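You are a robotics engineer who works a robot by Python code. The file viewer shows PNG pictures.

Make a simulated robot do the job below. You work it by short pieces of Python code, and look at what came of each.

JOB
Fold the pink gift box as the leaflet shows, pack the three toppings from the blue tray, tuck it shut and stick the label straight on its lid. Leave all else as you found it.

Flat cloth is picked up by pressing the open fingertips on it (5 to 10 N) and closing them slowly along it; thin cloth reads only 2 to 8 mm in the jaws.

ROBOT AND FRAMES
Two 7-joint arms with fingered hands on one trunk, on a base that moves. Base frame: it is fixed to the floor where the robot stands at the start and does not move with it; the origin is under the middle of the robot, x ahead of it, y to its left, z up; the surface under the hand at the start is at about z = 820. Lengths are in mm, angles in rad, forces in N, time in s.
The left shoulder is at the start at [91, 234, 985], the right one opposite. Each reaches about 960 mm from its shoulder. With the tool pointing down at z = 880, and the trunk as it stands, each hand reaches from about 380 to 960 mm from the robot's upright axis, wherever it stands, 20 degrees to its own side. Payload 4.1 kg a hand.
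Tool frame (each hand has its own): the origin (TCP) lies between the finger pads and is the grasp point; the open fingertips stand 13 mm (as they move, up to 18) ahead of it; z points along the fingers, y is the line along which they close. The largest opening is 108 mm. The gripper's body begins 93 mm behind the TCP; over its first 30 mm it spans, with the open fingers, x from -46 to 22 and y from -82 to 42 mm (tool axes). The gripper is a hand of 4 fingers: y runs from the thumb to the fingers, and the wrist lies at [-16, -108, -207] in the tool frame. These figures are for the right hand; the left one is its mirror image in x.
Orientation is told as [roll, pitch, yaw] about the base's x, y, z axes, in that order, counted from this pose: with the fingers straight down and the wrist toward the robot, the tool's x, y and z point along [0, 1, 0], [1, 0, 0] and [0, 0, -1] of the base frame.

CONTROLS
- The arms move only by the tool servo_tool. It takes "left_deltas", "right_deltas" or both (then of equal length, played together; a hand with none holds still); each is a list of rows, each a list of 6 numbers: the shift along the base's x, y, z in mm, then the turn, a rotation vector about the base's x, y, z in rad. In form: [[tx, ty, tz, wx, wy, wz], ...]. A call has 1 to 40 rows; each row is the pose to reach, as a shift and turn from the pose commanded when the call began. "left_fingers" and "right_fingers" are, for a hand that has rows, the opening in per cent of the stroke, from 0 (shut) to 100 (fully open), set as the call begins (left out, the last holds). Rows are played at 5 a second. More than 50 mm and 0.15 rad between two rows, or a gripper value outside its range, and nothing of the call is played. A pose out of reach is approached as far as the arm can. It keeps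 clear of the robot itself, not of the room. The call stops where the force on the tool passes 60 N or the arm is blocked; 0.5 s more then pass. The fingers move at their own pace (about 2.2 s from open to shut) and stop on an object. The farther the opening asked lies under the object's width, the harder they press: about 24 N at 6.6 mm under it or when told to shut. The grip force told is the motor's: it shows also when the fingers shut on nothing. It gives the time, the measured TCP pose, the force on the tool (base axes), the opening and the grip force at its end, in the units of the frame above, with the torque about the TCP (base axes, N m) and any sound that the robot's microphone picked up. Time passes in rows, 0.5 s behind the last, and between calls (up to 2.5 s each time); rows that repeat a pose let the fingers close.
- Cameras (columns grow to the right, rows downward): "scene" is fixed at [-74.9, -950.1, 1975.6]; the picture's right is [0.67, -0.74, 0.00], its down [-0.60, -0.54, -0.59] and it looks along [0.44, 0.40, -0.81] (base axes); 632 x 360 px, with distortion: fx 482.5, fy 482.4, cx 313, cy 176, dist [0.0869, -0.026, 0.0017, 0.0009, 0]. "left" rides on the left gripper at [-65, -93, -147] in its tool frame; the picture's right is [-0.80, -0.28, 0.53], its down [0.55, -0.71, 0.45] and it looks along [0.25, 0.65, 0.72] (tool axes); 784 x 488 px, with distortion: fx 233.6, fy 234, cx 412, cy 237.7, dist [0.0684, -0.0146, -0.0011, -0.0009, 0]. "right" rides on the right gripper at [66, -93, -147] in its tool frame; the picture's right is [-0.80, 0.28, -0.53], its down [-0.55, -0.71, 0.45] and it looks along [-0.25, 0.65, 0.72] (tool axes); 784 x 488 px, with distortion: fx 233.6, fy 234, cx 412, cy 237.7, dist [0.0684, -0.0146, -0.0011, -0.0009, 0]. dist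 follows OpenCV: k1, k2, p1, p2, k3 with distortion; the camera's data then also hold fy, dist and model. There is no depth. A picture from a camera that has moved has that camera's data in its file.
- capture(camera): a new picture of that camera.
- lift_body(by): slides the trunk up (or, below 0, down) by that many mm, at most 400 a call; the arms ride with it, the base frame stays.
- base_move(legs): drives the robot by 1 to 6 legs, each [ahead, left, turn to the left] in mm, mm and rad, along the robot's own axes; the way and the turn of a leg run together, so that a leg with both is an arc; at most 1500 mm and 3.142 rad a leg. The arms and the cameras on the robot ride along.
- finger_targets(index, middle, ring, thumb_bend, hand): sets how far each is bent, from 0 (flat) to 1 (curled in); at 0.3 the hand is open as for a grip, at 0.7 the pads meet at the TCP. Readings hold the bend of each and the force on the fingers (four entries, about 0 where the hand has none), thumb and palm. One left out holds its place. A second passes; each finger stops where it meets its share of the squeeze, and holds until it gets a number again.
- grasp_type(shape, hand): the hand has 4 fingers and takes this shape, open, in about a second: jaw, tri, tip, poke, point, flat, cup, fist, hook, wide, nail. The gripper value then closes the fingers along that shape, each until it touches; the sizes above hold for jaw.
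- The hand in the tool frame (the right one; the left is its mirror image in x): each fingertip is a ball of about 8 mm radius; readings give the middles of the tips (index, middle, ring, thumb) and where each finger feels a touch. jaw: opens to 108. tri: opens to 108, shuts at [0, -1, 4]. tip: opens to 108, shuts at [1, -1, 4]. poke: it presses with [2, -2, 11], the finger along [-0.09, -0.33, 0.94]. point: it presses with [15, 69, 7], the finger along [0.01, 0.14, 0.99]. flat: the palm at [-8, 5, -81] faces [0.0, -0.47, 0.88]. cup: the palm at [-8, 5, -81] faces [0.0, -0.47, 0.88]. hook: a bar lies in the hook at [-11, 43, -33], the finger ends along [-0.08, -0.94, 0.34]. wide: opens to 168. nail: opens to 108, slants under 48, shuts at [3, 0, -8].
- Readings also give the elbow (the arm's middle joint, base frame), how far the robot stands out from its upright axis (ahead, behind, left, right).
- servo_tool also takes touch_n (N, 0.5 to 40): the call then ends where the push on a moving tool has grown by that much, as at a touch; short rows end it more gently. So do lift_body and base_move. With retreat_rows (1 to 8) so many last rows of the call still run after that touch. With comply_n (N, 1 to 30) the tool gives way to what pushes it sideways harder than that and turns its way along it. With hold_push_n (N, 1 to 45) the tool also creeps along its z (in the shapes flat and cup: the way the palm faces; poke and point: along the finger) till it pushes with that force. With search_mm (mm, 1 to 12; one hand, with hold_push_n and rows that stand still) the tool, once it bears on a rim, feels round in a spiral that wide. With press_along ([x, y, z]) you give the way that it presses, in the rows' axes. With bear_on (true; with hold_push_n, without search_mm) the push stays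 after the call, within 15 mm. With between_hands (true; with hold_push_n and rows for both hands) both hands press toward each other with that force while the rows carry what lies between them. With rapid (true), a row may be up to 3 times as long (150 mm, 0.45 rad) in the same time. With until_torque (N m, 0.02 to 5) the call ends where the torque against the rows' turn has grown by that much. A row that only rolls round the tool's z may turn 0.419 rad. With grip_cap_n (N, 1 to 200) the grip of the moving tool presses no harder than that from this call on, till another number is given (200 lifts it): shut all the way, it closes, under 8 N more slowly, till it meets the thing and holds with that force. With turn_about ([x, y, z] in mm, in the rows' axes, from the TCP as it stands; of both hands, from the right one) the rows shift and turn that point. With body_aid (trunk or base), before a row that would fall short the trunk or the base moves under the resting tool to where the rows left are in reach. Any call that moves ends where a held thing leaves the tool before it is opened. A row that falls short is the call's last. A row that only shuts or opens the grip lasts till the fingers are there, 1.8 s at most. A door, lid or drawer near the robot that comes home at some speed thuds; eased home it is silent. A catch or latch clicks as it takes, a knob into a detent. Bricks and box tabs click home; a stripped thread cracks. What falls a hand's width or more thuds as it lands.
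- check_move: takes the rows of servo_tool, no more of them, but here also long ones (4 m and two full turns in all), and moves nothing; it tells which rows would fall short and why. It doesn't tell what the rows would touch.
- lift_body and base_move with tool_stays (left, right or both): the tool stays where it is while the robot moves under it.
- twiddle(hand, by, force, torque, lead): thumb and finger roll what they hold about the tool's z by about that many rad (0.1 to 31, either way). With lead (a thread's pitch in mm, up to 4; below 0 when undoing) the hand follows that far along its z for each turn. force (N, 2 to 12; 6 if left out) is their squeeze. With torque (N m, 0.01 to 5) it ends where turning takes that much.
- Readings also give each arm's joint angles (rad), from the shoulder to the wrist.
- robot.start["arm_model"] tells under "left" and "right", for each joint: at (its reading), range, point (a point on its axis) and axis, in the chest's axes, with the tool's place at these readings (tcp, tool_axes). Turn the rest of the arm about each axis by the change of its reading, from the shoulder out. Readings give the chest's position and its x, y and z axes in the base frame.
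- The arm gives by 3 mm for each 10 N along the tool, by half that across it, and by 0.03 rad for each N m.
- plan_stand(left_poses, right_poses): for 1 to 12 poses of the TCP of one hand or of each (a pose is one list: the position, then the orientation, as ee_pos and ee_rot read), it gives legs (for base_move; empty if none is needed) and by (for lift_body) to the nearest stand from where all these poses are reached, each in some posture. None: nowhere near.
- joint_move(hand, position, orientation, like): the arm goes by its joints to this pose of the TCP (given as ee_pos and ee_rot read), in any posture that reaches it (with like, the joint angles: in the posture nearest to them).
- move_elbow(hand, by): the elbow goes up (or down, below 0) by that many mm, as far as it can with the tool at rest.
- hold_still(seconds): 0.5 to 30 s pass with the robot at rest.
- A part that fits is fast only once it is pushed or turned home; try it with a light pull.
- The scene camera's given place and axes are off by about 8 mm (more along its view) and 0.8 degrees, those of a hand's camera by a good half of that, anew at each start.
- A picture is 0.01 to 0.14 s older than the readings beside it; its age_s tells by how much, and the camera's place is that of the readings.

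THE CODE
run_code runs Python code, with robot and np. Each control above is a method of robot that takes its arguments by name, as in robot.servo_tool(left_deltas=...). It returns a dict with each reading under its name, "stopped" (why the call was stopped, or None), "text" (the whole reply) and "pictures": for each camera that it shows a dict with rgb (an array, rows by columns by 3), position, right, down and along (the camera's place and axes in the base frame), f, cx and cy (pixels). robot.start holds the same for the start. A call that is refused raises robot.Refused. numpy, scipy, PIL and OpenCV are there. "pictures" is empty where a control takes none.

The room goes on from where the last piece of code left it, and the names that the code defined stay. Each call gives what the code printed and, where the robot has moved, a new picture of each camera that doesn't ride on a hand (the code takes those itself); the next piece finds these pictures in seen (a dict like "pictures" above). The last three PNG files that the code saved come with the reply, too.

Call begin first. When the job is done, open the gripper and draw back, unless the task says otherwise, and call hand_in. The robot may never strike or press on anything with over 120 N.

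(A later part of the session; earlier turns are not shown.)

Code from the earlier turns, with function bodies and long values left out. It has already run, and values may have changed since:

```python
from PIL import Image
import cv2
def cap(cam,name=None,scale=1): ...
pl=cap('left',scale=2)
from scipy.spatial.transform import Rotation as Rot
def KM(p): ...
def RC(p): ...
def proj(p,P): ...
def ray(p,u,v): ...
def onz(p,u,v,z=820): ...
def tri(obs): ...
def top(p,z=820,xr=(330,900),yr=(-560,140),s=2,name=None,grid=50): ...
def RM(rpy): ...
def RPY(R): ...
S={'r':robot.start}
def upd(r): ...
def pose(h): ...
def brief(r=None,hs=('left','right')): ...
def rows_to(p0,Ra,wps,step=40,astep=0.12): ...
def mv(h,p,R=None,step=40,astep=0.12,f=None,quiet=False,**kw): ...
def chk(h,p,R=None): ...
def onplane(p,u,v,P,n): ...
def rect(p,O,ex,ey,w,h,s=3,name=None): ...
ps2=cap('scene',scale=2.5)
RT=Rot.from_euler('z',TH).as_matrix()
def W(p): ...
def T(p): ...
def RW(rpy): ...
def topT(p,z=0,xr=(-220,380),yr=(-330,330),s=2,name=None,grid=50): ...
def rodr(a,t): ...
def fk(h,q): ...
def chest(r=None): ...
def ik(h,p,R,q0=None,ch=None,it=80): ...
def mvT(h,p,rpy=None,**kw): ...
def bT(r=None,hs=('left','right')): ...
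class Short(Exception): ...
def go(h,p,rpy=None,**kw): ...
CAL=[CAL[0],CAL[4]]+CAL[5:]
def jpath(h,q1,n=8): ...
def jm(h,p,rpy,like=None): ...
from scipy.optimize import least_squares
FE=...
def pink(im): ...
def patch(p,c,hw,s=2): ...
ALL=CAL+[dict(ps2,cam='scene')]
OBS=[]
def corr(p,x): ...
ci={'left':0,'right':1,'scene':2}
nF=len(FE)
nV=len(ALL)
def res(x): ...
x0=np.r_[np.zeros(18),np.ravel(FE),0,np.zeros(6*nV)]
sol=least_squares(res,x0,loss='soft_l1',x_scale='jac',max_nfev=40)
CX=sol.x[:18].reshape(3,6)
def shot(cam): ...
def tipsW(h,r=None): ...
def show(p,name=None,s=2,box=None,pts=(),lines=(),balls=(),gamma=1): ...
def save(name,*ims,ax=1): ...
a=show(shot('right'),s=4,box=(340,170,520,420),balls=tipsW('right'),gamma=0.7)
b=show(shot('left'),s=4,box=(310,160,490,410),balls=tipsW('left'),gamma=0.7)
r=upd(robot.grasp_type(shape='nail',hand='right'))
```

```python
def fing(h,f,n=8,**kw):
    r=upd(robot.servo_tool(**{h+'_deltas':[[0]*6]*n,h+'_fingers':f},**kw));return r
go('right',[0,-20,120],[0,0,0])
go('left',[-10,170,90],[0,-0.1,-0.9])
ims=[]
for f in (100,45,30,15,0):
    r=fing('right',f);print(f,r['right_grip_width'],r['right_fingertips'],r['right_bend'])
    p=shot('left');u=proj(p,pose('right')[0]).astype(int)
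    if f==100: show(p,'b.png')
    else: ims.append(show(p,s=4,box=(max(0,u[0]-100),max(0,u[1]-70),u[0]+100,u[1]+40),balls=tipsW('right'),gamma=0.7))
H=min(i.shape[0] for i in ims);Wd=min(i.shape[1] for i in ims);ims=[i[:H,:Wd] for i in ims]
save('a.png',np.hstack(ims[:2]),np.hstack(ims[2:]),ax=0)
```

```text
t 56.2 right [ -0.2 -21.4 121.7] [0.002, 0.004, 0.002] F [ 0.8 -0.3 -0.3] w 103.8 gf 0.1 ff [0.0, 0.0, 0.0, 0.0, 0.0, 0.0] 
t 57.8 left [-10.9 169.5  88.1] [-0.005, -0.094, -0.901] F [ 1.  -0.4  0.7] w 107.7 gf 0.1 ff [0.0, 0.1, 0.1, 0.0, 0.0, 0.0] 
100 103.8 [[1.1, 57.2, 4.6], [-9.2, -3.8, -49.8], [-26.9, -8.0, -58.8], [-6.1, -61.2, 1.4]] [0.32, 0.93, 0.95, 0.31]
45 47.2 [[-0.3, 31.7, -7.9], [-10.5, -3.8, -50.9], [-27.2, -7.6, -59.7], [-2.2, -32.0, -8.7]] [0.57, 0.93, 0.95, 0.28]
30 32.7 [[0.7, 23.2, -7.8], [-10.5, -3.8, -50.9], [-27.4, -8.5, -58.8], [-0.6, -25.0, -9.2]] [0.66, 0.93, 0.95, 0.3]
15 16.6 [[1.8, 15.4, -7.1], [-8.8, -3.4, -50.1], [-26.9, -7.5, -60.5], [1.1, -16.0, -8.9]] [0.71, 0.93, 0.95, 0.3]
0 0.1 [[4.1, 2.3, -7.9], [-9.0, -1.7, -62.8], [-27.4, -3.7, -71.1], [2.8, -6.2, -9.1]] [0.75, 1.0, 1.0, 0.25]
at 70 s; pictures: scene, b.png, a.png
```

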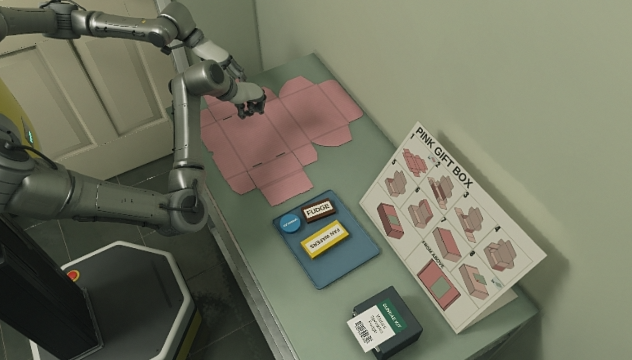

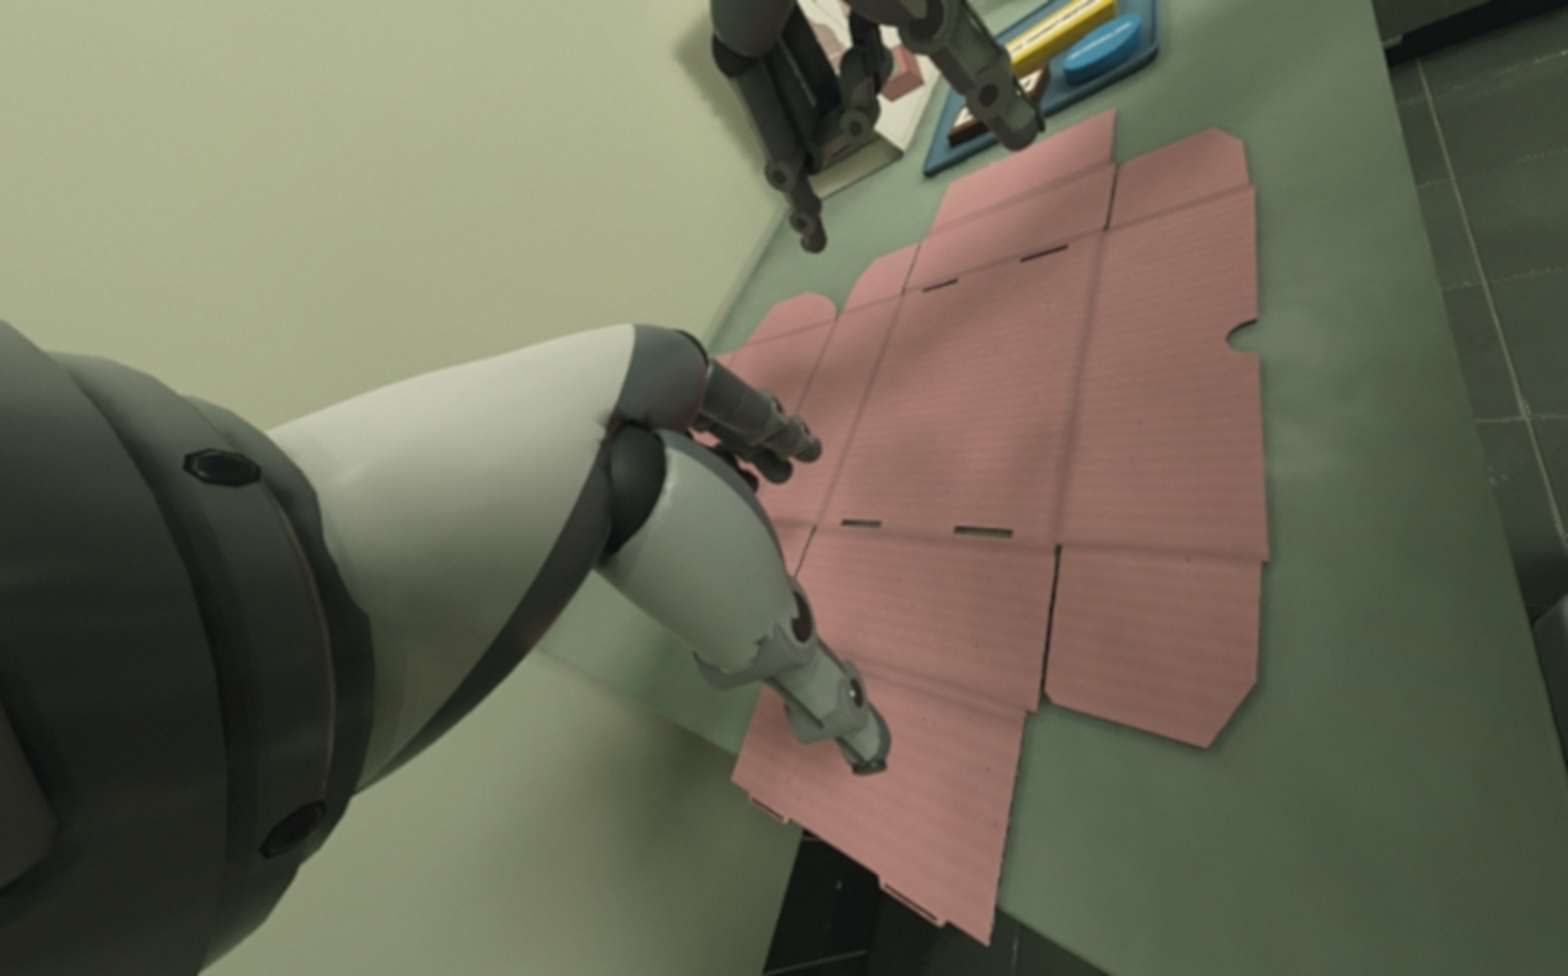

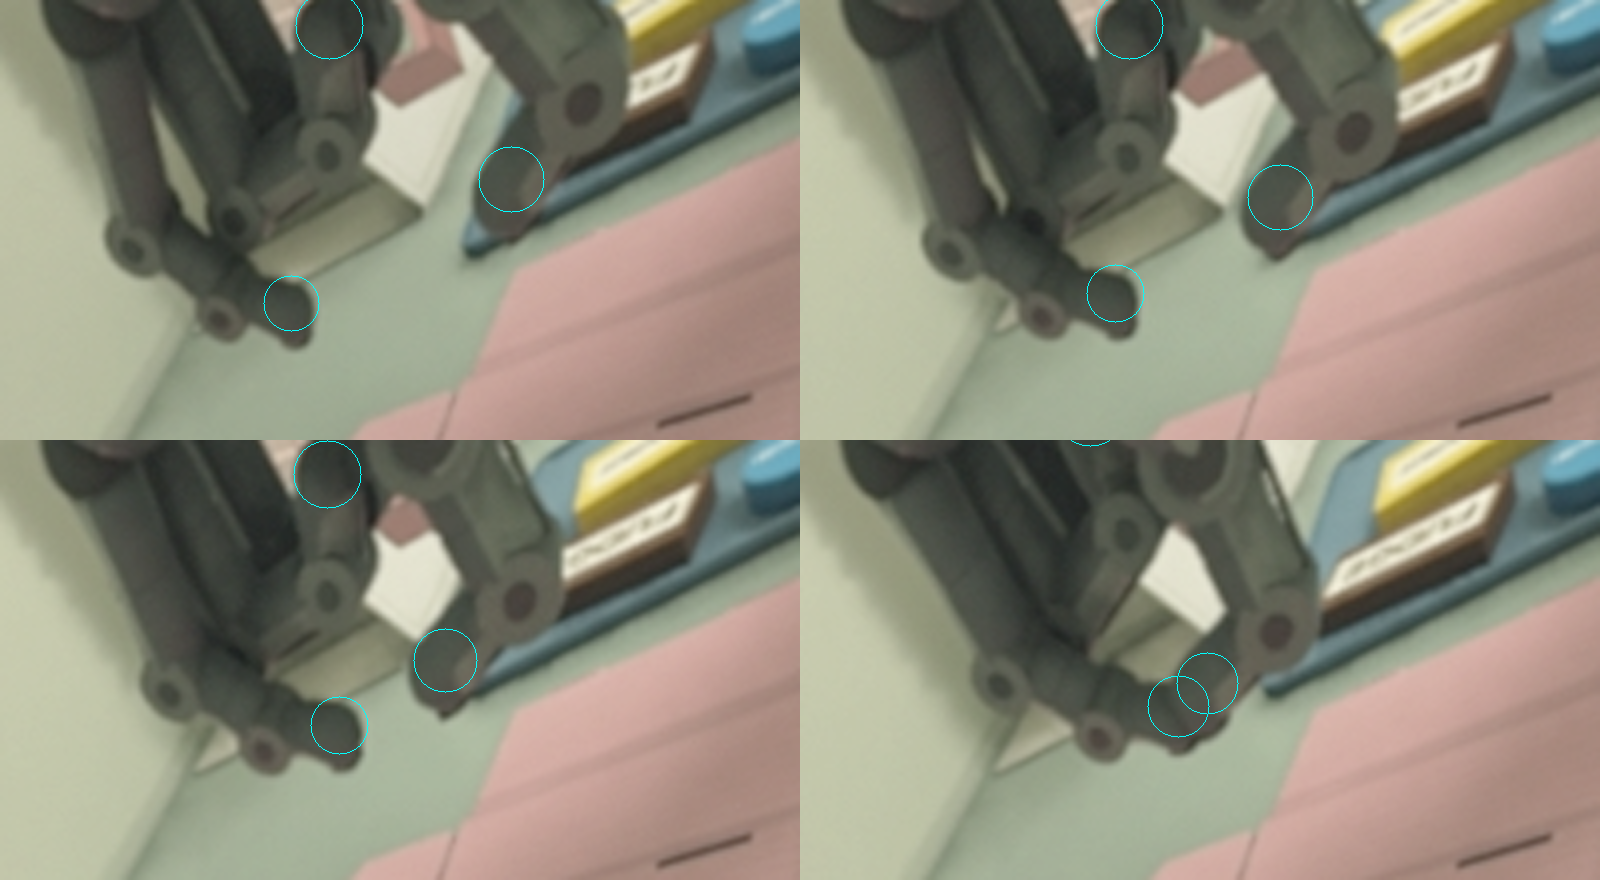

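```python
plc=corr(pl,CX[0])
print('room corner',T(onz(plc,400,270,0)),'door',T(onz(plc,432,290,0)),T(onz(plc,440,480,0)))
go('right',[-150,-60,90],[0,-0.3,0],f=45)
go('left',[40,30,40],[0,0,-1.4])
r=go('left',[40,30,5],[0,0,-1.4],step=3,touch_n=4)
print(T(tipsW('left')));print(r['text'][:300])
```

```text
room corner [ 549.29  972.52 -820.  ] door [ 369.36  755.09 -820.  ] [-360.65  781.16 -820.  ]
t 71.7 right [-148.8  -59.7   90.2] [0.0, -0.305, -0.006] F [ 0.3 -0.1 -0.5] w 48.3 gf 0.1 ff [0.0, 0.0, 0.0, 0.1, 0.0, 0.0] 
t 73.8 left [43.1 31.6 41.5] [0.004, 0.005, -1.401] F [-1.  -0.4  0.3] w 107.7 gf 0.0 ff [0.0, 0.0, 0.0, 0.0, 0.0, 0.0] 
t 76.7 left [39.9 29.1 15. ] [-0.002, -0.008, -1.4] F [-0.6  0.2  2.6] w 107.5 gf 0.0 ff [0.1, 1.5, 0.1, 0.0, 0.1, 0.1] STOP:stopped in row 12 (left hand): the force on the tool changed by as much as was asked; the commanded pose now lies on the row's line, as far along as the tool got
[[ 41.75 -32.2   11.1 ]
 [ 60.43 -29.89  11.27]
 [ 77.94 -26.64  15.54]
 [ 36.64  89.83  13.4 ]]
clock: 76.7
left_ee_pos: [577.4, -140.5, 835.0]
left_ee_rot: [-0.002, -0.008, -1.711]
left_contact_force: [-0.5, 0.4, 2.6]
left_moment: [-0.16, 0.0, 0.04]
left_grip_width: 107.5
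left_grasp_force: 0.0
left_shape: jaw
left_bend: [0.3, 0.3, 0.3, 0.3]
left_finger forces: [0.1, 1.5, 0.1, 0.0, 0.1, 0.1]
l
at 77 s; pictures: scene
```

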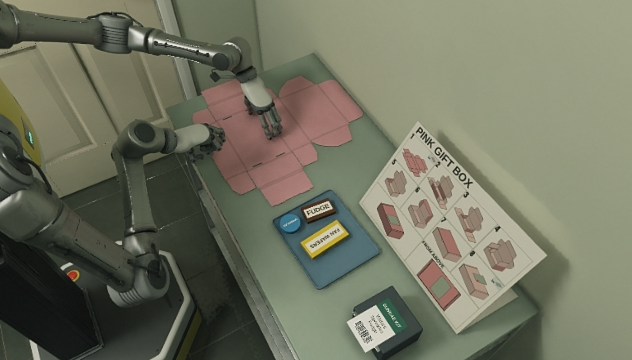

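```python
def rel(h,d,w=(0,0,0),n=1,hold=0,show=True,**kw):
    d=RT@np.array(d,float);w=RT@np.array(w,float)
    rows=[[float(x) for x in np.r_[d,w]*(i+1)/n] for i in range(n)];rows+= [rows[-1]]*hold
    if 'f' in kw: kw[h+'_fingers']=kw.pop('f')
    r=upd(robot.servo_tool(**{h+'_deltas':rows},**kw))
    if show:bT(r,(h,))
    return r
rel('left',[0,0,-2.5],n=2)
go('right',[-130,-55,28],[0,-0.3,0])
r=go('right',[-130,-55,4],[0,-0.3,0],step=1.5,touch_n=2)
print(T(tipsW('right')))
p=shot('right');show(p,'a.png',s=4,box=(250,170,520,420),gamma=0.7);
```

```text
t 77.4 left [39.6 29.8 13.4] [-0.001, -0.011, -1.401] F [-0.9  0.1  4.7] w 107.5 gf 0.1 ff [0.0, 4.3, 0.0, 0.0, 0.1, 0.0] 
t 78.9 right [-126.5  -56.5   27.4] [-0.0, -0.299, 0.004] F [ 0.2 -0.3  0. ] w 48.3 gf 0.1 ff [0.0, 0.0, 0.1, 0.0, 0.0, 0.0] 
t 82.3 right [-130.6  -54.7    9.6] [-0.001, -0.297, 0.005] F [-0.6 -0.1  0.5] w 48.3 gf 0.1 ff [0.1, 0.0, 0.0, 0.1, 0.3, 0.0] STOP:stopped in row 14 (right hand): the force on the tool changed by as much as was asked; the commanded pose now lies on the row's line, as far along as the tool got
[[-101.71  -54.65   26.5 ]
 [-148.61  -64.94   56.9 ]
 [-155.49  -81.06   64.94]
 [-164.81  -57.36    8.55]]
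at 82 s; pictures: scene, a.png
```

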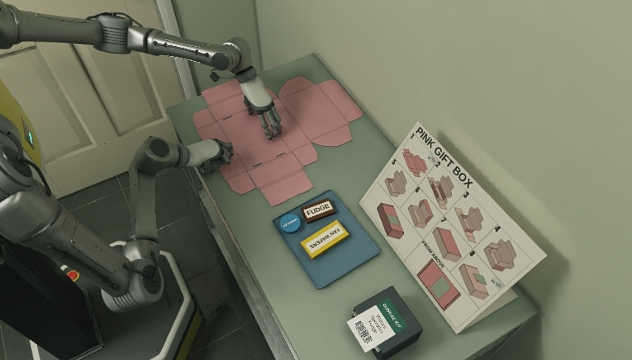

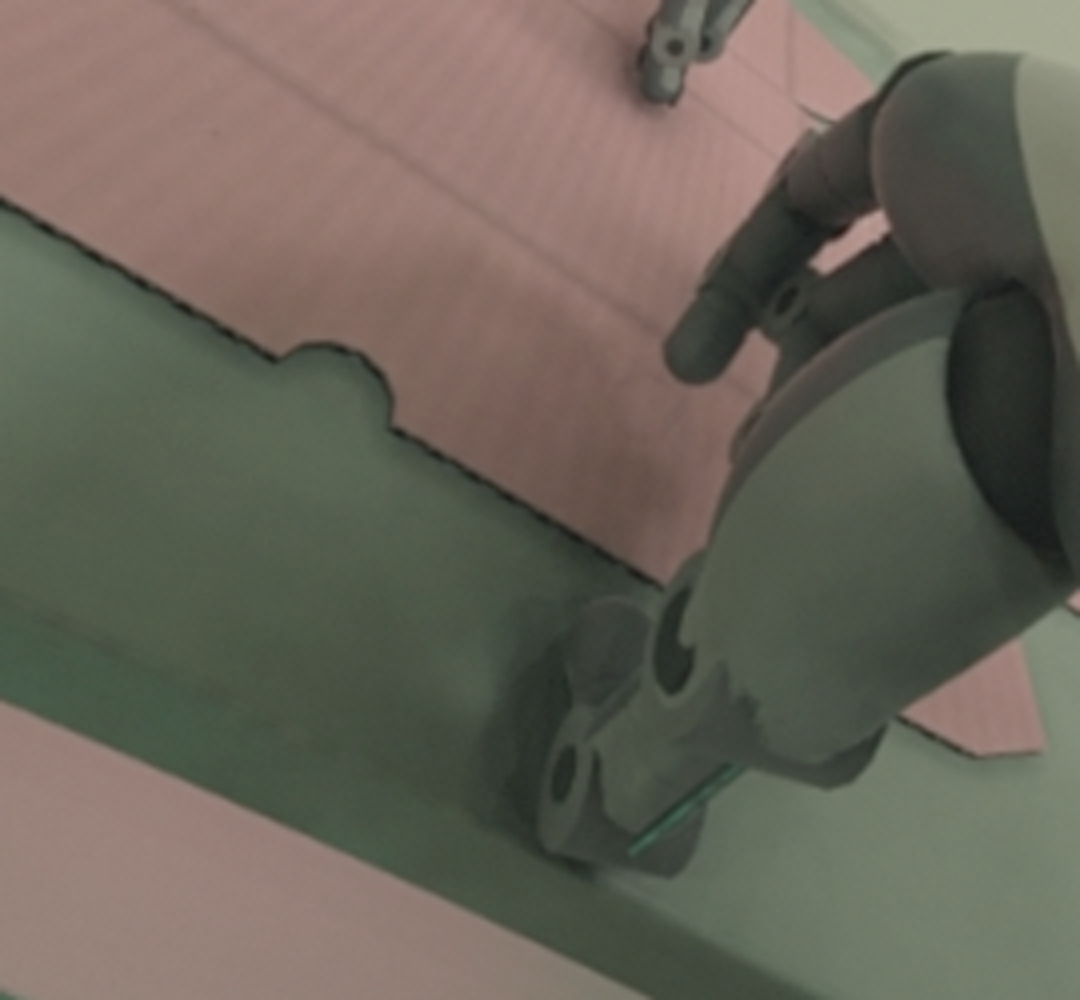

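```python
rel('right',[0,0,-1],n=1)
r=rel('right',[24,0,0],n=16,touch_n=4)
print(T(tipsW('right'))[3]);bT(hs=('left',))
p=shot('right');a=show(p,s=4,box=(250,170,520,420),gamma=0.7);p=shot('left');show(p,'b.png');save('a.png',a)
```

```text
t 82.7 right [-131.8  -53.6   10.2] [-0.001, -0.297, 0.005] F [0.5 0.4 3.6] w 48.1 gf 0.1 ff [0.0, 0.0, 0.1, 0.1, 3.4, 0.0] 
t 85.5 right [-115.7  -54.1    9.7] [0.0, -0.295, 0.004] F [-0.1  0.9  2.5] w 48.7 gf 0.0 ff [0.0, 0.0, 0.0, 0.1, 2.1, 0.1] STOP:stopped in row 12 (right hand): the force on the tool changed by as much as was asked; the commanded pose now lies on the row's line, as far along as the tool got
[-149.22  -56.53    8.6 ]
t 85.5 left [40.6 28.3 15.3] [0.0, -0.016, -1.401] F [-0.2 -0.4 -0.1] w 105.2 gf 0.0 ff [0.0, 0.1, 0.0, 0.0, 0.0, 0.0] STOP:stopped in row 12 (right hand): the force on the tool changed by as much as was asked; the commanded pose now lies on the row's line, as far along as the tool got
at 86 s; pictures: scene, b.png, a.png
```

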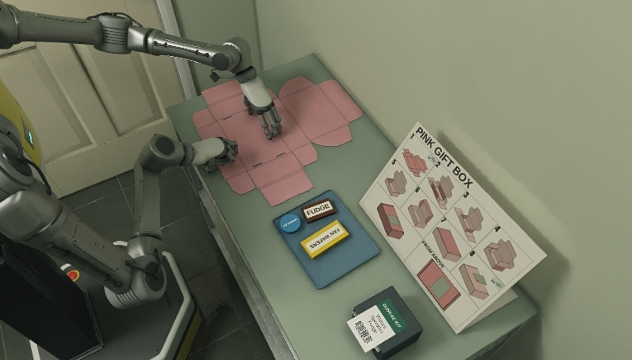

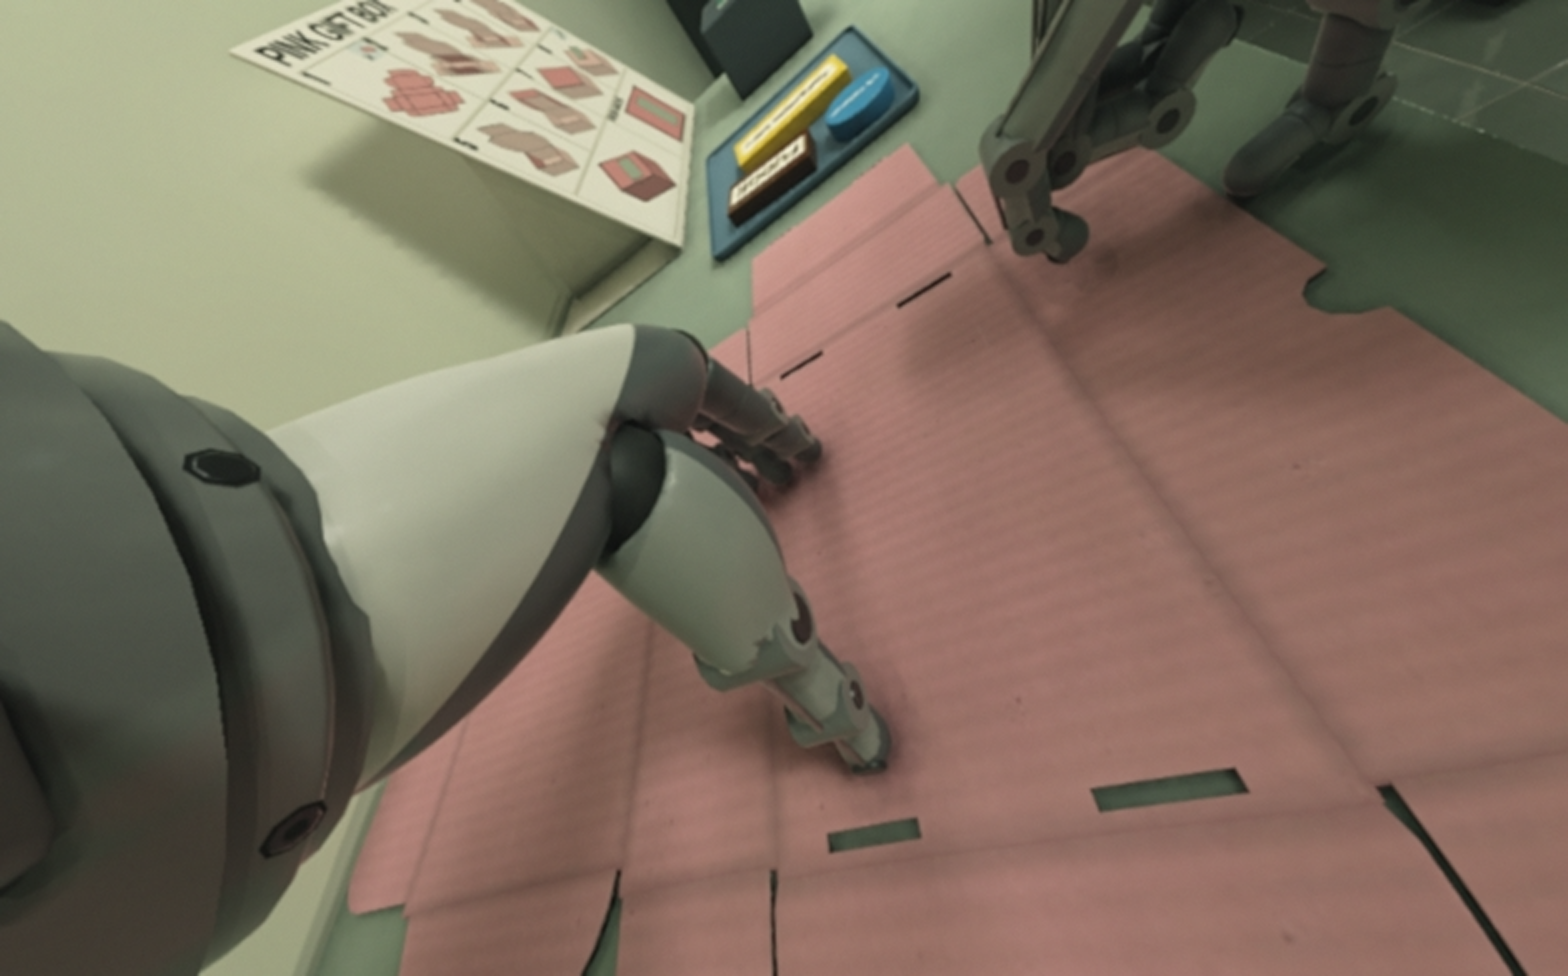

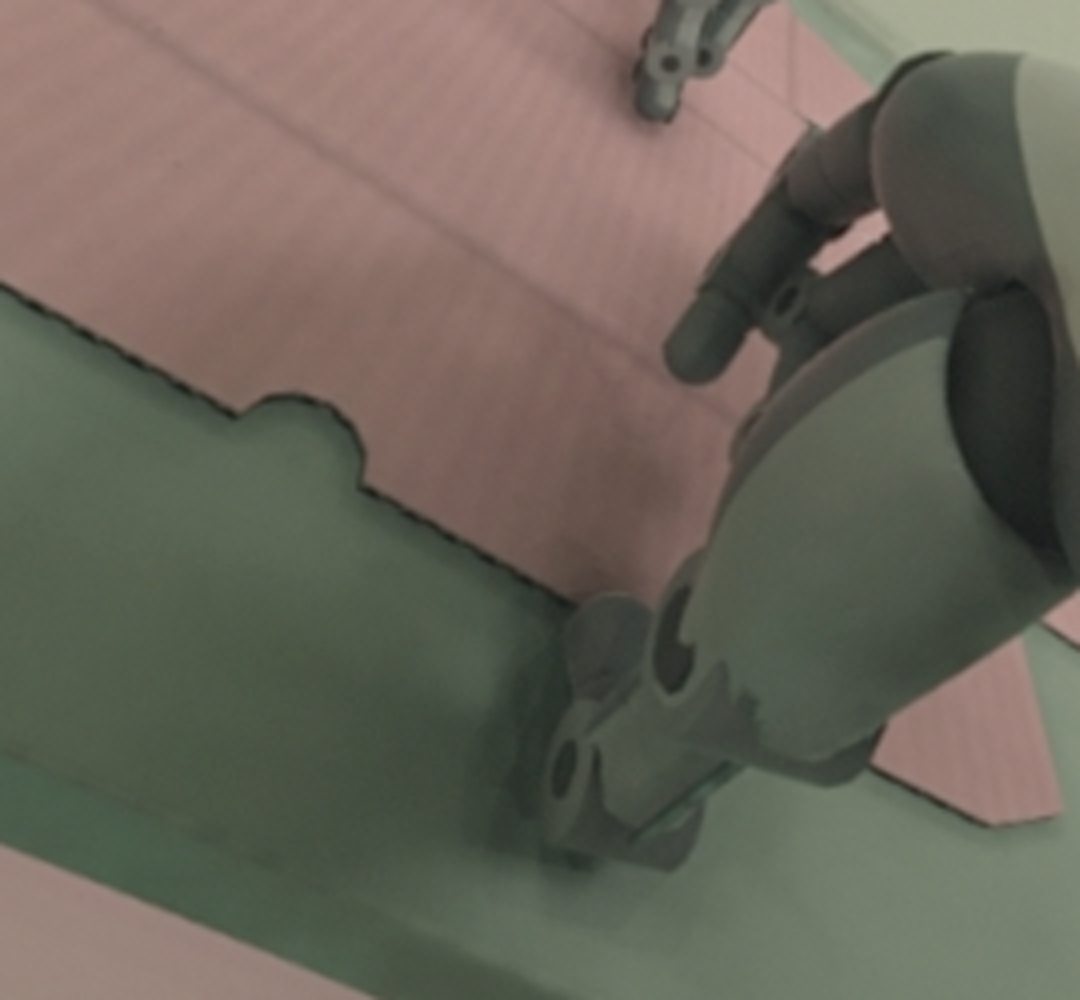

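```python
print(S['r']['text'])
```

```text
clock: 85.5
left_ee_pos: [577.8, -141.5, 835.3]
left_ee_rot: [0.0, -0.016, -1.712]
left_contact_force: [-0.3, -0.3, -0.1]
left_moment: [0.0, 0.01, 0.0]
left_grip_width: 105.2
left_grasp_force: 0.0
left_shape: jaw
left_bend: [0.3, 0.3, 0.3, 0.3]
left_finger forces: [0.0, 0.1, 0.0, 0.0, 0.0, 0.0]
left_fingertips: [[-8.6, 60.7, 4.4], [10.5, 60.6, 3.9], [28.0, 61.4, -0.1], [7.1, -60.4, 1.1]]
left_joint angles: [0.857, 0.452, -0.892, 1.307, 1.335, -1.028, -0.689]
left_elbow: [388.9, 231.4, 1086.7]
right_ee_pos: [403.8, -172.1, 829.7]
right_ee_rot: [0.0, -0.295, -0.307]
right_contact_force: [0.2, 0.9, 2.5]
right_moment: [0.02, 0.11, -0.02]
right_grip_width: 48.7
right_grasp_force: 0.0
right_shape: nail
right_bend: [0.58, 0.93, 0.95, 0.31]
right_finger forces: [0.0, 0.0, 0.0, 0.1, 2.1, 0.1]
right_fingertips: [[-0.1, 32.6, -7.7], [-10.2, -3.4, -50.5], [-26.3, -7.7, -60.2], [-2.3, -32.4, -8.7]]
right_touch: [-, -, -, [3.0, -35.5, -1.3]]
right_joint angles: [0.264, 0.36, -1.087, 1.89, -0.496, -1.339, 1.267]
right_elbow: [-6.5, -358.7, 943.7]
right joints allow a turn about the tool's z of: [1.047, -2.269]
trunk travel left (down, up): [-802.0, 138.0]
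robot x, y, heading: [-80.6, 26.7, -0.305]
stands out: [735.0, 289.0, 422.0, 414.0]
chest position: [-79.1, 24.9, 1294.1]
chest axes: [[0.9527, -0.3038, -0.0035], [0.3038, 0.9527, -0.0001], [0.0034, -0.0009, 1.0]]
stopped in row 12 (right hand): the force on the tool changed by as much as was asked; the commanded pose now lies on the row's line, as far along as the tool got
at 86 s; pictures: none, as the robot has not moved
```

```python
rel('right',[-10,0,12],n=2)
go('left',[40,28,17],[0,0.01,-1.4])
r=rel('left',[0,0,0],n=8,hold_push_n=8,bear_on=True)
go('right',[-124,-55,20],[0,-0.05,0])
r=go('right',[-124,-55,-3],[0,-0.05,0],step=1.2,touch_n=2.5)
print(r.get('right_touch'),r['right_fingertips'],T(tipsW('right')));bT(hs=('left',))
r=rel('right',[0,0,-0.7],n=1,hold=1);print(r.get('right_touch'))
```

```text
t 86.2 right [-127.9  -52.9   20.3] [0.0, -0.3, 0.004] F [ 0.  -0.1  0.4] w 48.8 gf 0.0 ff [0.0, 0.0, 0.1, 0.1, 0.1, 0.0] 
t 86.9 left [40.4 28.1 16.6] [-0.001, 0.012, -1.399] F [0.4 0.4 0.7] w 105.1 gf 0.0 ff [0.0, 0.2, 0.1, 0.0, 0.1, 0.1] 
t 88.6 left [38.8 27.3 15. ] [0.005, -0.005, -1.401] F [-1.8  1.6  8.1] w 105.2 gf 0.1 ff [0.0, 8.8, 0.0, 0.0, 0.0, 0.0] 
t 90.3 right [-121.4  -56.8   21.3] [-0.0, -0.055, -0.006] F [0.2 0.1 0.7] w 48.8 gf 0.0 ff [0.0, 0.0, 0.1, 0.1, 0.0, 0.0] 
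t 94.2 right [-123.1  -54.     2.9] [-0.0, -0.055, -0.006] F [0.3 0.2 1. ] w 48.7 gf 0.0 ff [0.6, 0.0, 0.0, 0.0, 0.6, 0.0] STOP:stopped in row 17 (right hand): the force on the tool changed by as much as was asked; the commanded pose now lies on the row's line, as far along as the tool got
[[4.5, 29.9, 0.9], None, None, [3.4, -30.3, 1.6]] [[0.1, 31.8, -7.9], [-10.2, -3.4, -50.5], [-26.3, -7.7, -60.2], [-1.8, -33.2, -8.5]] [[ -91.78  -54.04   12.54]
 [-129.33  -64.12   53.14]
 [-134.25  -80.19   62.59]
 [-156.72  -55.55    9.56]]
t 94.2 left [38.7 27.8 15.1] [0.006, -0.006, -1.399] F [-0.7  2.7  9.5] w 106.0 gf 0.1 ff [0.0, 8.9, 0.0, 0.1, 0.0, 0.0] STOP:stopped in row 17 (right hand): the force on the tool changed by as much as was asked; the commanded pose now lies on the row's line, as far along as the tool got
t 94.8 right [-123.2  -54.3    2.9] [-0.0, -0.055, -0.006] F [0.4 0.2 1. ] w 48.7 gf 0.0 ff [0.4, 0.1, 0.0, 0.0, 0.3, 0.1] 
[[3.6, 29.9, 0.5], None, None, [3.1, -29.9, 0.9]]
at 95 s; pictures: scene
```

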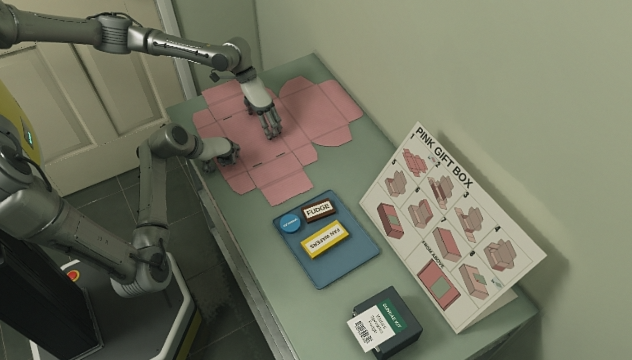

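```python
rel('right',[0,0,4],w=[0,-0.08,0],n=1)
r=rel('right',[4,0,-8],n=8,touch_n=2.5);print(r.get('right_touch'))
r=rel('right',[0,0,-1],n=1);print(r.get('right_touch'))
r=rel('right',[18,0,0],n=15,touch_n=5);print(r.get('right_touch'),T(tipsW('right'))[3]);bT(hs=('left',))
p=shot('left');show(p,'b.png',s=5,box=(480,20,760,200),gamma=0.7);
```

```text
t 95.4 right [-124.2  -53.8    7.2] [-0.001, -0.127, -0.002] F [ 0.4  0.6 -0.4] w 48.7 gf 0.0 ff [0.0, 0.1, 0.0, 0.1, 0.1, 0.0] 
t 96.8 right [-123.9  -53.8    4.1] [0.004, -0.123, -0.001] F [0.4 0.1 0.7] w 48.7 gf 0.1 ff [0.1, 0.0, 0.0, 0.0, 0.8, 0.0] STOP:stopped in row 4 (right hand): the force on the tool changed by as much as was asked; the commanded pose now lies on the row's line, as far along as the tool got
[None, None, None, [2.8, -29.7, 1.8]]
t 97.2 right [-124.  -54.    4.] [0.004, -0.123, -0.001] F [-0.6  0.2  1.2] w 48.7 gf 0.0 ff [0.0, 0.0, 0.1, 0.0, 1.0, 0.0] 
[None, None, None, [3.7, -28.9, 0.9]]
t 100.4 right [-111.1  -54.3    6. ] [0.002, -0.12, -0.001] F [-3.1 -0.9  5. ] w 48.7 gf 0.0 ff [0.0, 0.0, 0.0, 0.0, 6.8, 0.0] STOP:stopped in row 14 (right hand): the force on the tool changed by as much as was asked; the commanded pose now lies on the row's line, as far along as the tool got
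[None, None, None, [-0.7, -30.3, 1.3]] [-145.22  -56.39    9.84]
t 100.4 left [38.8 27.5 14.8] [0.004, -0.003, -1.402] F [-0.6  0.5  6.9] w 105.7 gf 0.0 ff [0.0, 7.0, 0.1, 0.0, 0.0, 0.0] STOP:stopped in row 14 (right hand): the force on the tool changed by as much as was asked; the commanded pose now lies on the row's line, as far along as the tool got
at 100 s; pictures: scene, b.png
```

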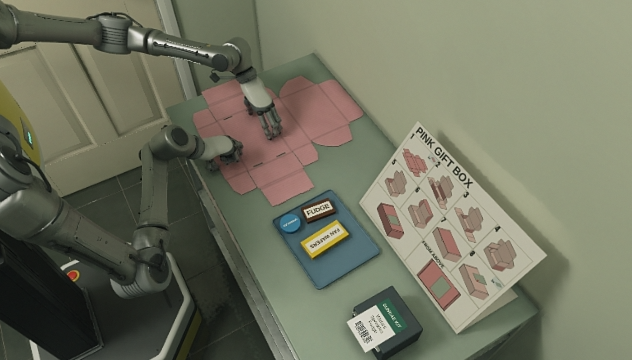

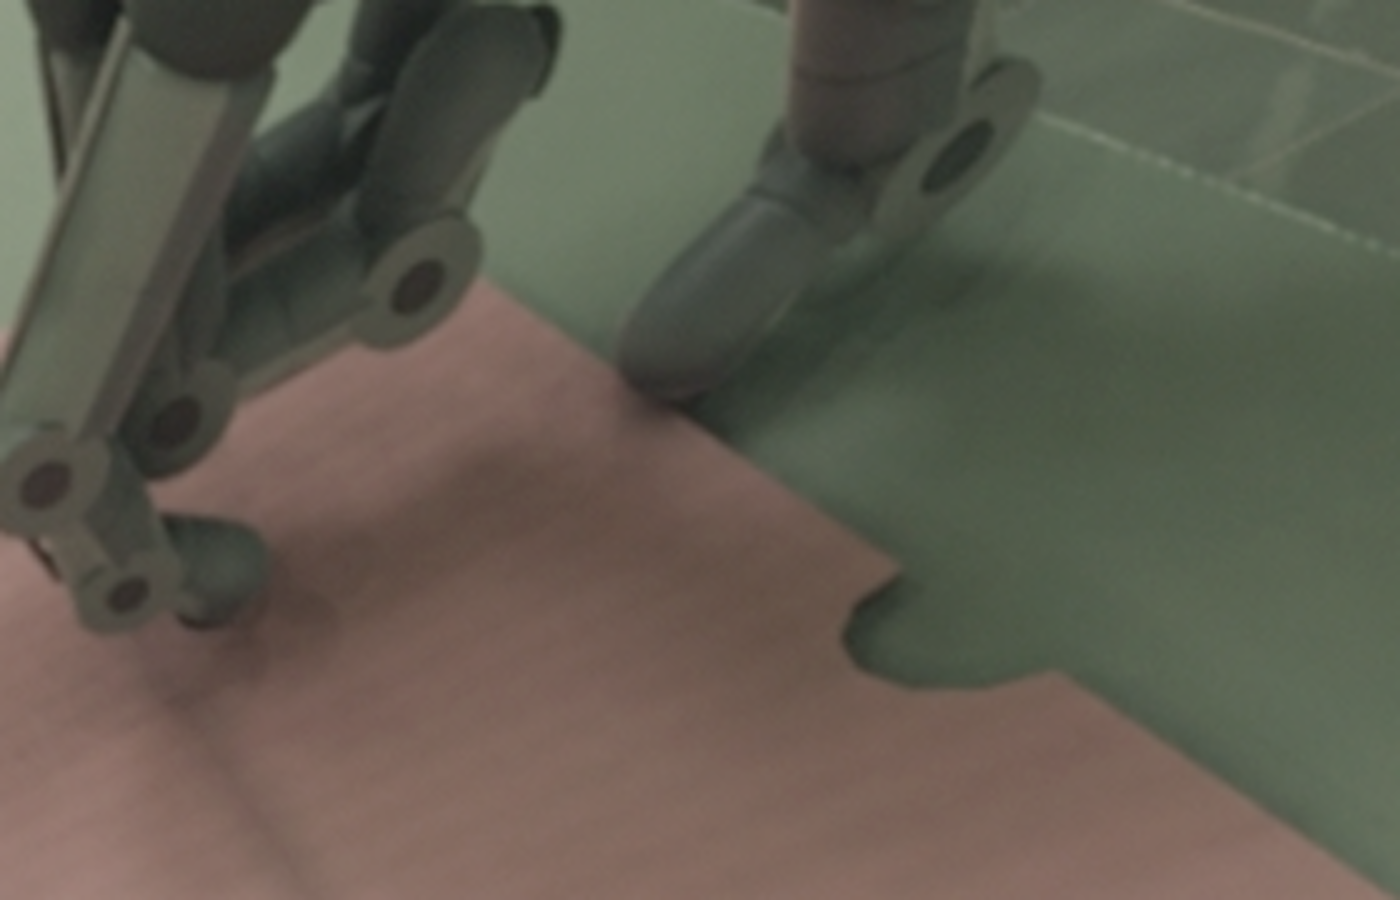

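```python
rel('right',[-8,0,25],n=2)
go('right',[-130,-200,110],[0,-0.1,0.2])
rel('left',[0,0,12],n=1)
go('left',[20,10,22],[0,-0.03,-1.2],f=100)
r=go('left',[20,10,8],[0,-0.03,-1.2],step=2,touch_n=2)
r=rel('left',[0,0,0],n=6,hold_push_n=5)
p0=shot('right')
r=rel('left',[-20,25,0],n=5,hold_push_n=5)
p=shot('right');save('a.png',topT(p0,z=2,s=1.2),topT(p,z=2,s=1.2))
```

```text
t 101.3 right [-117.2  -55.7   27.4] [0.002, -0.126, -0.001] F [0.2 0.1 0.6] w 48.2 gf 0.0 ff [0.0, 0.0, 0.1, 0.0, 0.0, 0.1] 
t 103.4 right [-131.5 -198.7  108.6] [-0.004, -0.104, 0.198] F [-0.8  1.3  0.2] w 48.2 gf 0.1 ff [0.0, 0.0, 0.0, 0.1, 0.0, 0.1] 
t 104.8 left [39.5 28.5 23.4] [0.0, 0.012, -1.399] F [ 0.2 -0.3  0.3] w 105.6 gf 0.1 ff [0.1, 0.1, 0.1, 0.0, 0.1, 0.0] 
t 105.7 left [19.3  9.5 22.1] [0.003, -0.031, -1.197] F [-0.1  0.6 -1. ] w 105.6 gf 0.1 ff [0.0, 0.0, 0.0, 0.0, 0.1, 0.0] 
t 107.6 left [19.4 10.8 13.6] [0.001, -0.026, -1.201] F [0.8 0.8 0. ] w 105.3 gf 0.0 ff [0.1, 0.0, 0.0, 0.0, 1.0, 0.0] STOP:stopped in row 7 (left hand): the force on the tool changed by as much as was asked; the commanded pose now lies on the row's line, as far along as the tool got
t 109.1 left [19.4 11.1 13.3] [0.001, -0.032, -1.201] F [-1.3  1.2  4.7] w 102.1 gf 0.0 ff [0.0, 3.3, 0.0, 0.0, 1.7, 0.1] 
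t 110.5 left [ 0.3 35.3 15.4] [0.002, -0.023, -1.204] F [ 1.9 -1.2  7.3] w 100.0 gf 0.0 ff [0.1, 0.1, 0.0, 0.0, 6.7, 0.0]
at 111 s; pictures: scene, a.png
```

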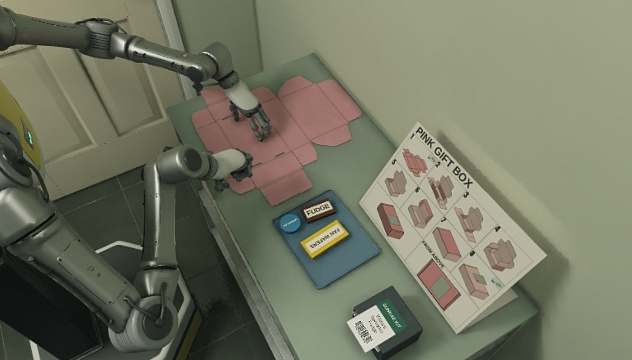

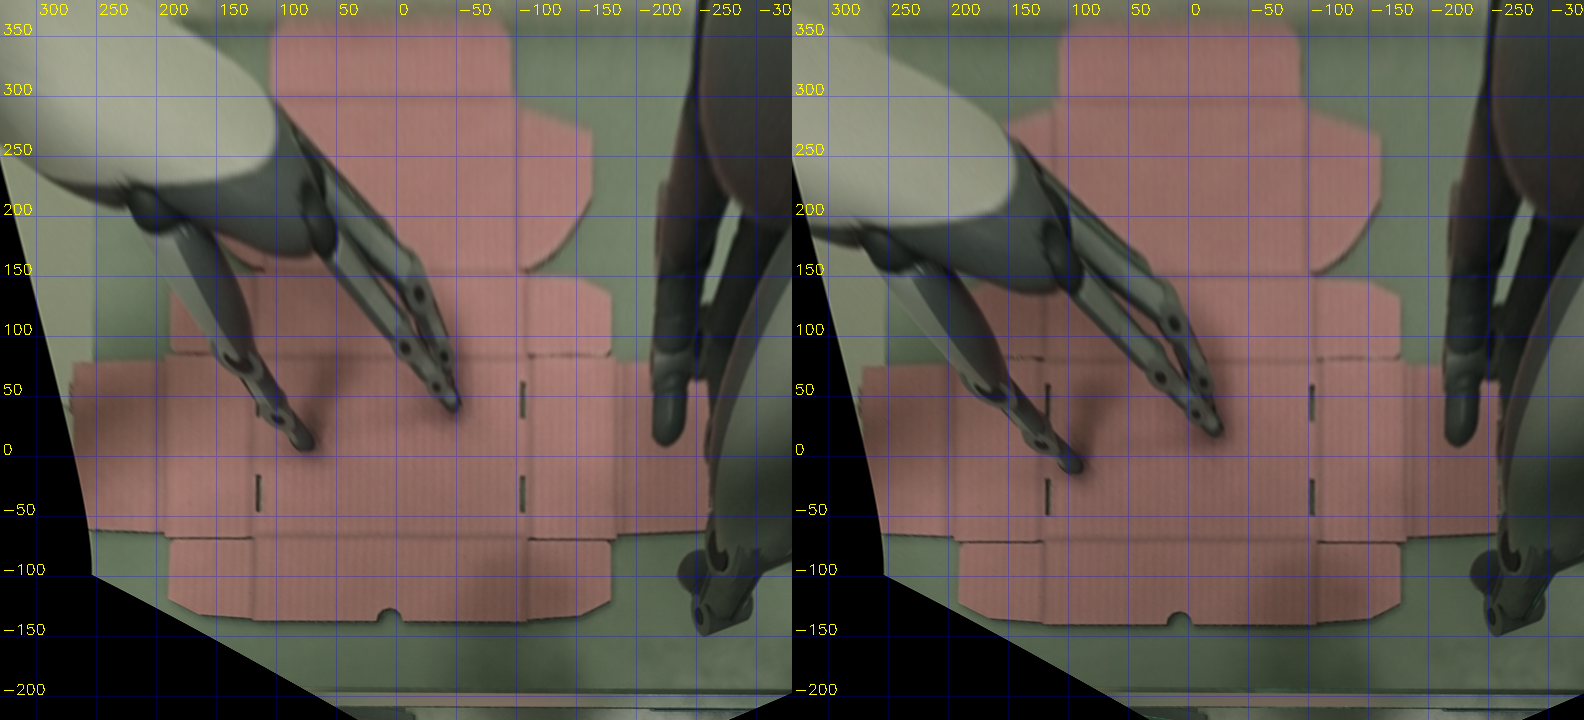

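```python
rel('left',[0,0,40],n=2)
go('left',[20,60,70],[0,0,-1.3])
ims=[];SH={}
for s in ('flat','cup','point','poke','hook','wide'):
    r=upd(robot.grasp_type(shape=s,hand='left'));r=upd(robot.hold_still(seconds=0.5));SH[s]=r['left_fingertips'];print(s,r['left_fingertips'],r['left_bend'])
    p=shot('right');u=proj(p,pose('left')[0]).astype(int)
    ims.append(show(p,s=2,box=(40,0,370,220),balls=tipsW('left'),gamma=0.8))
save('a.png',np.hstack(ims[:3]),np.hstack(ims[3:]),ax=0)
```

```text
t 113.5 left [-0.3 35.2 52.1] [-0.003, -0.031, -1.202] F [-0.1 -0.1  0.3] w 104.2 gf 0.0 ff [0.0, 0.1, 0.0, 0.0, 0.0, 0.0] 
t 114.3 left [18.9 61.7 70.1] [-0.001, 0.002, -1.3] F [ 0.8 -0.4 -0.7] w 104.2 gf 0.0 ff [0.1, 0.0, 0.0, 0.0, 0.0, 0.0] 
flat [[-12.0, 101.8, -24.1], [11.4, 115.0, -21.4], [34.3, 104.5, -26.7], [-14.3, 54.4, -29.6]] [0.02, 0.0, 0.0, 0.3]
cup [[-21.0, 104.3, -27.9], [11.2, 118.5, -25.6], [40.9, 109.2, -30.0], [-10.5, 36.9, -14.9]] [0.0, 0.0, 0.0, 0.77]
point [[-15.2, 67.0, 0.8], [10.8, -8.1, -57.5], [27.0, -9.7, -68.2], [-10.7, 34.8, -28.8]] [0.28, 0.97, 1.0, 0.99]
poke [[-3.2, 0.0, 3.1], [10.1, -3.8, -50.5], [26.4, -8.6, -58.3], [-5.7, -3.6, -44.2]] [0.71, 0.93, 0.95, 1.0]
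hook [[-9.2, 52.9, -12.9], [11.5, 39.4, -11.4], [31.7, 33.2, -16.7], [-12.1, 45.7, -24.0]] [0.41, 0.52, 0.58, 0.77]
wide [[-9.5, 91.1, -19.8], [9.6, 92.3, -19.9], [28.8, 91.8, -23.0], [10.0, -90.1, -16.2]] [0.12, 0.14, 0.11, 0.0]
at 125 s; pictures: scene, a.png
```

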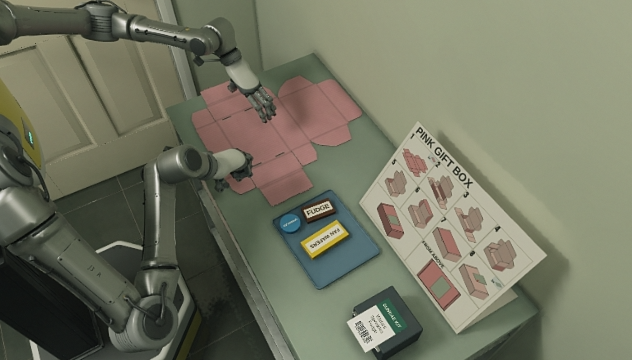

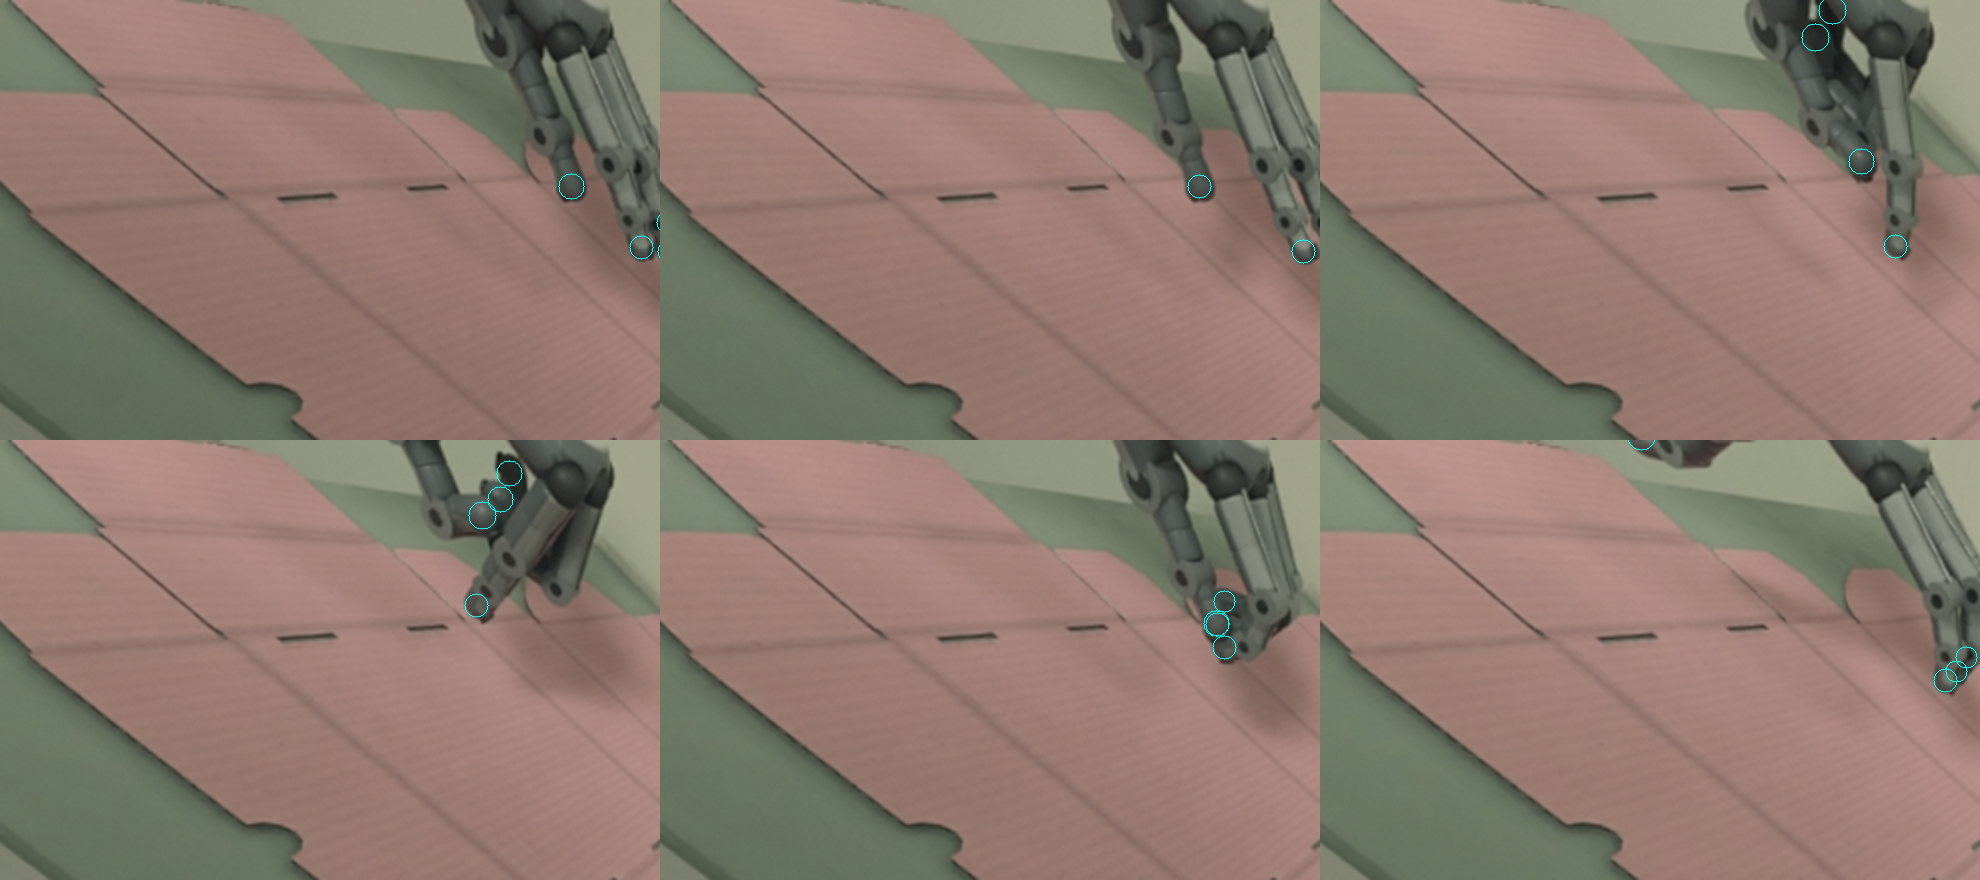

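```python
def tcp_for(P,rpy,pt):
    R=RM(rpy) if np.ndim(rpy)==1 else rpy
    return np.array(P,float)-R@np.array(pt,float)
def gop(h,P,rpy,pt,**kw): return go(h,tcp_for(P,rpy,pt),rpy,**kw)
def tips(h): return T(tipsW(h))
r=upd(robot.grasp_type(shape='flat',hand='left'));r=upd(robot.hold_still(seconds=1));print(r['left_fingertips'])
mid=r['left_fingertips'][1]
gop('left',[55,0,30],[0,0.0,-1.0],mid)
r=gop('left',[55,0,4],[0,0.0,-1.0],mid,step=2,touch_n=2);print(tips('left'),r.get('left_touch'))
DOWN=[0,0,-1]
r=rel('left',[0,0,0],n=6,hold_push_n=5,press_along=DOWN);print(tips('left'),r.get('left_touch'))
p0=shot('right')
r=rel('left',[-20,25,0],n=5,hold_push_n=5,press_along=DOWN)
p=shot('right');save('a.png',topT(p0,z=2,s=1.2),topT(p,z=2,s=1.2))
```

```text
[[-12.9, 103.9, -26.2], [10.7, 114.5, -20.7], [35.2, 104.8, -25.3], [-13.4, 52.8, -28.9]]
t 127.8 left [-14.5  89.8   9.7] [-0.003, -0.012, -0.997] F [-0.1 -0.4  0.4] w 0.2 gf 0.1 ff [0.1, 0.0, 0.0, 0.0, 0.0, 0.0] 
t 131.1 left [-16.   87.9 -12.5] [0.005, -0.001, -1.0] F [-0.5  0.5  1.3] w 0.2 gf 0.0 ff [0.0, 1.0, 0.0, 0.0, 0.0, 0.0] STOP:stopped in row 14 (left hand): the force on the tool changed by as much as was asked; the commanded pose now lies on the row's line, as far along as the tool got
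[[29.18 -6.52 13.74]
 [54.88 -2.26  9.57]
 [70.15 18.72 13.08]
 [ 1.14 36.21 16.39]] [None, [10.4, 115.0, -14.4], None, None]
t 132.6 left [-16.3  90.9 -14.1] [0.008, -0.006, -1.0] F [-0.3  0.1  3.3] w 0.2 gf 0.0 ff [0.0, 3.5, 0.0, 0.0, 0.0, 0.0] 
[[28.73 -3.5  12.62]
 [54.54 -0.51  8.47]
 [69.7  21.73 12.11]
 [ 0.67 39.23 15.01]] [None, [11.4, 115.1, -16.7], None, None]
t 134.1 left [-34.8 113.7 -14.5] [0.007, -0.006, -1.002] F [ 0.4 -1.5  4.1] w 0.2 gf 0.1 ff [0.0, 4.4, 0.0, 0.1, 0.0, 0.0]
at 134 s; pictures: scene, a.png
```

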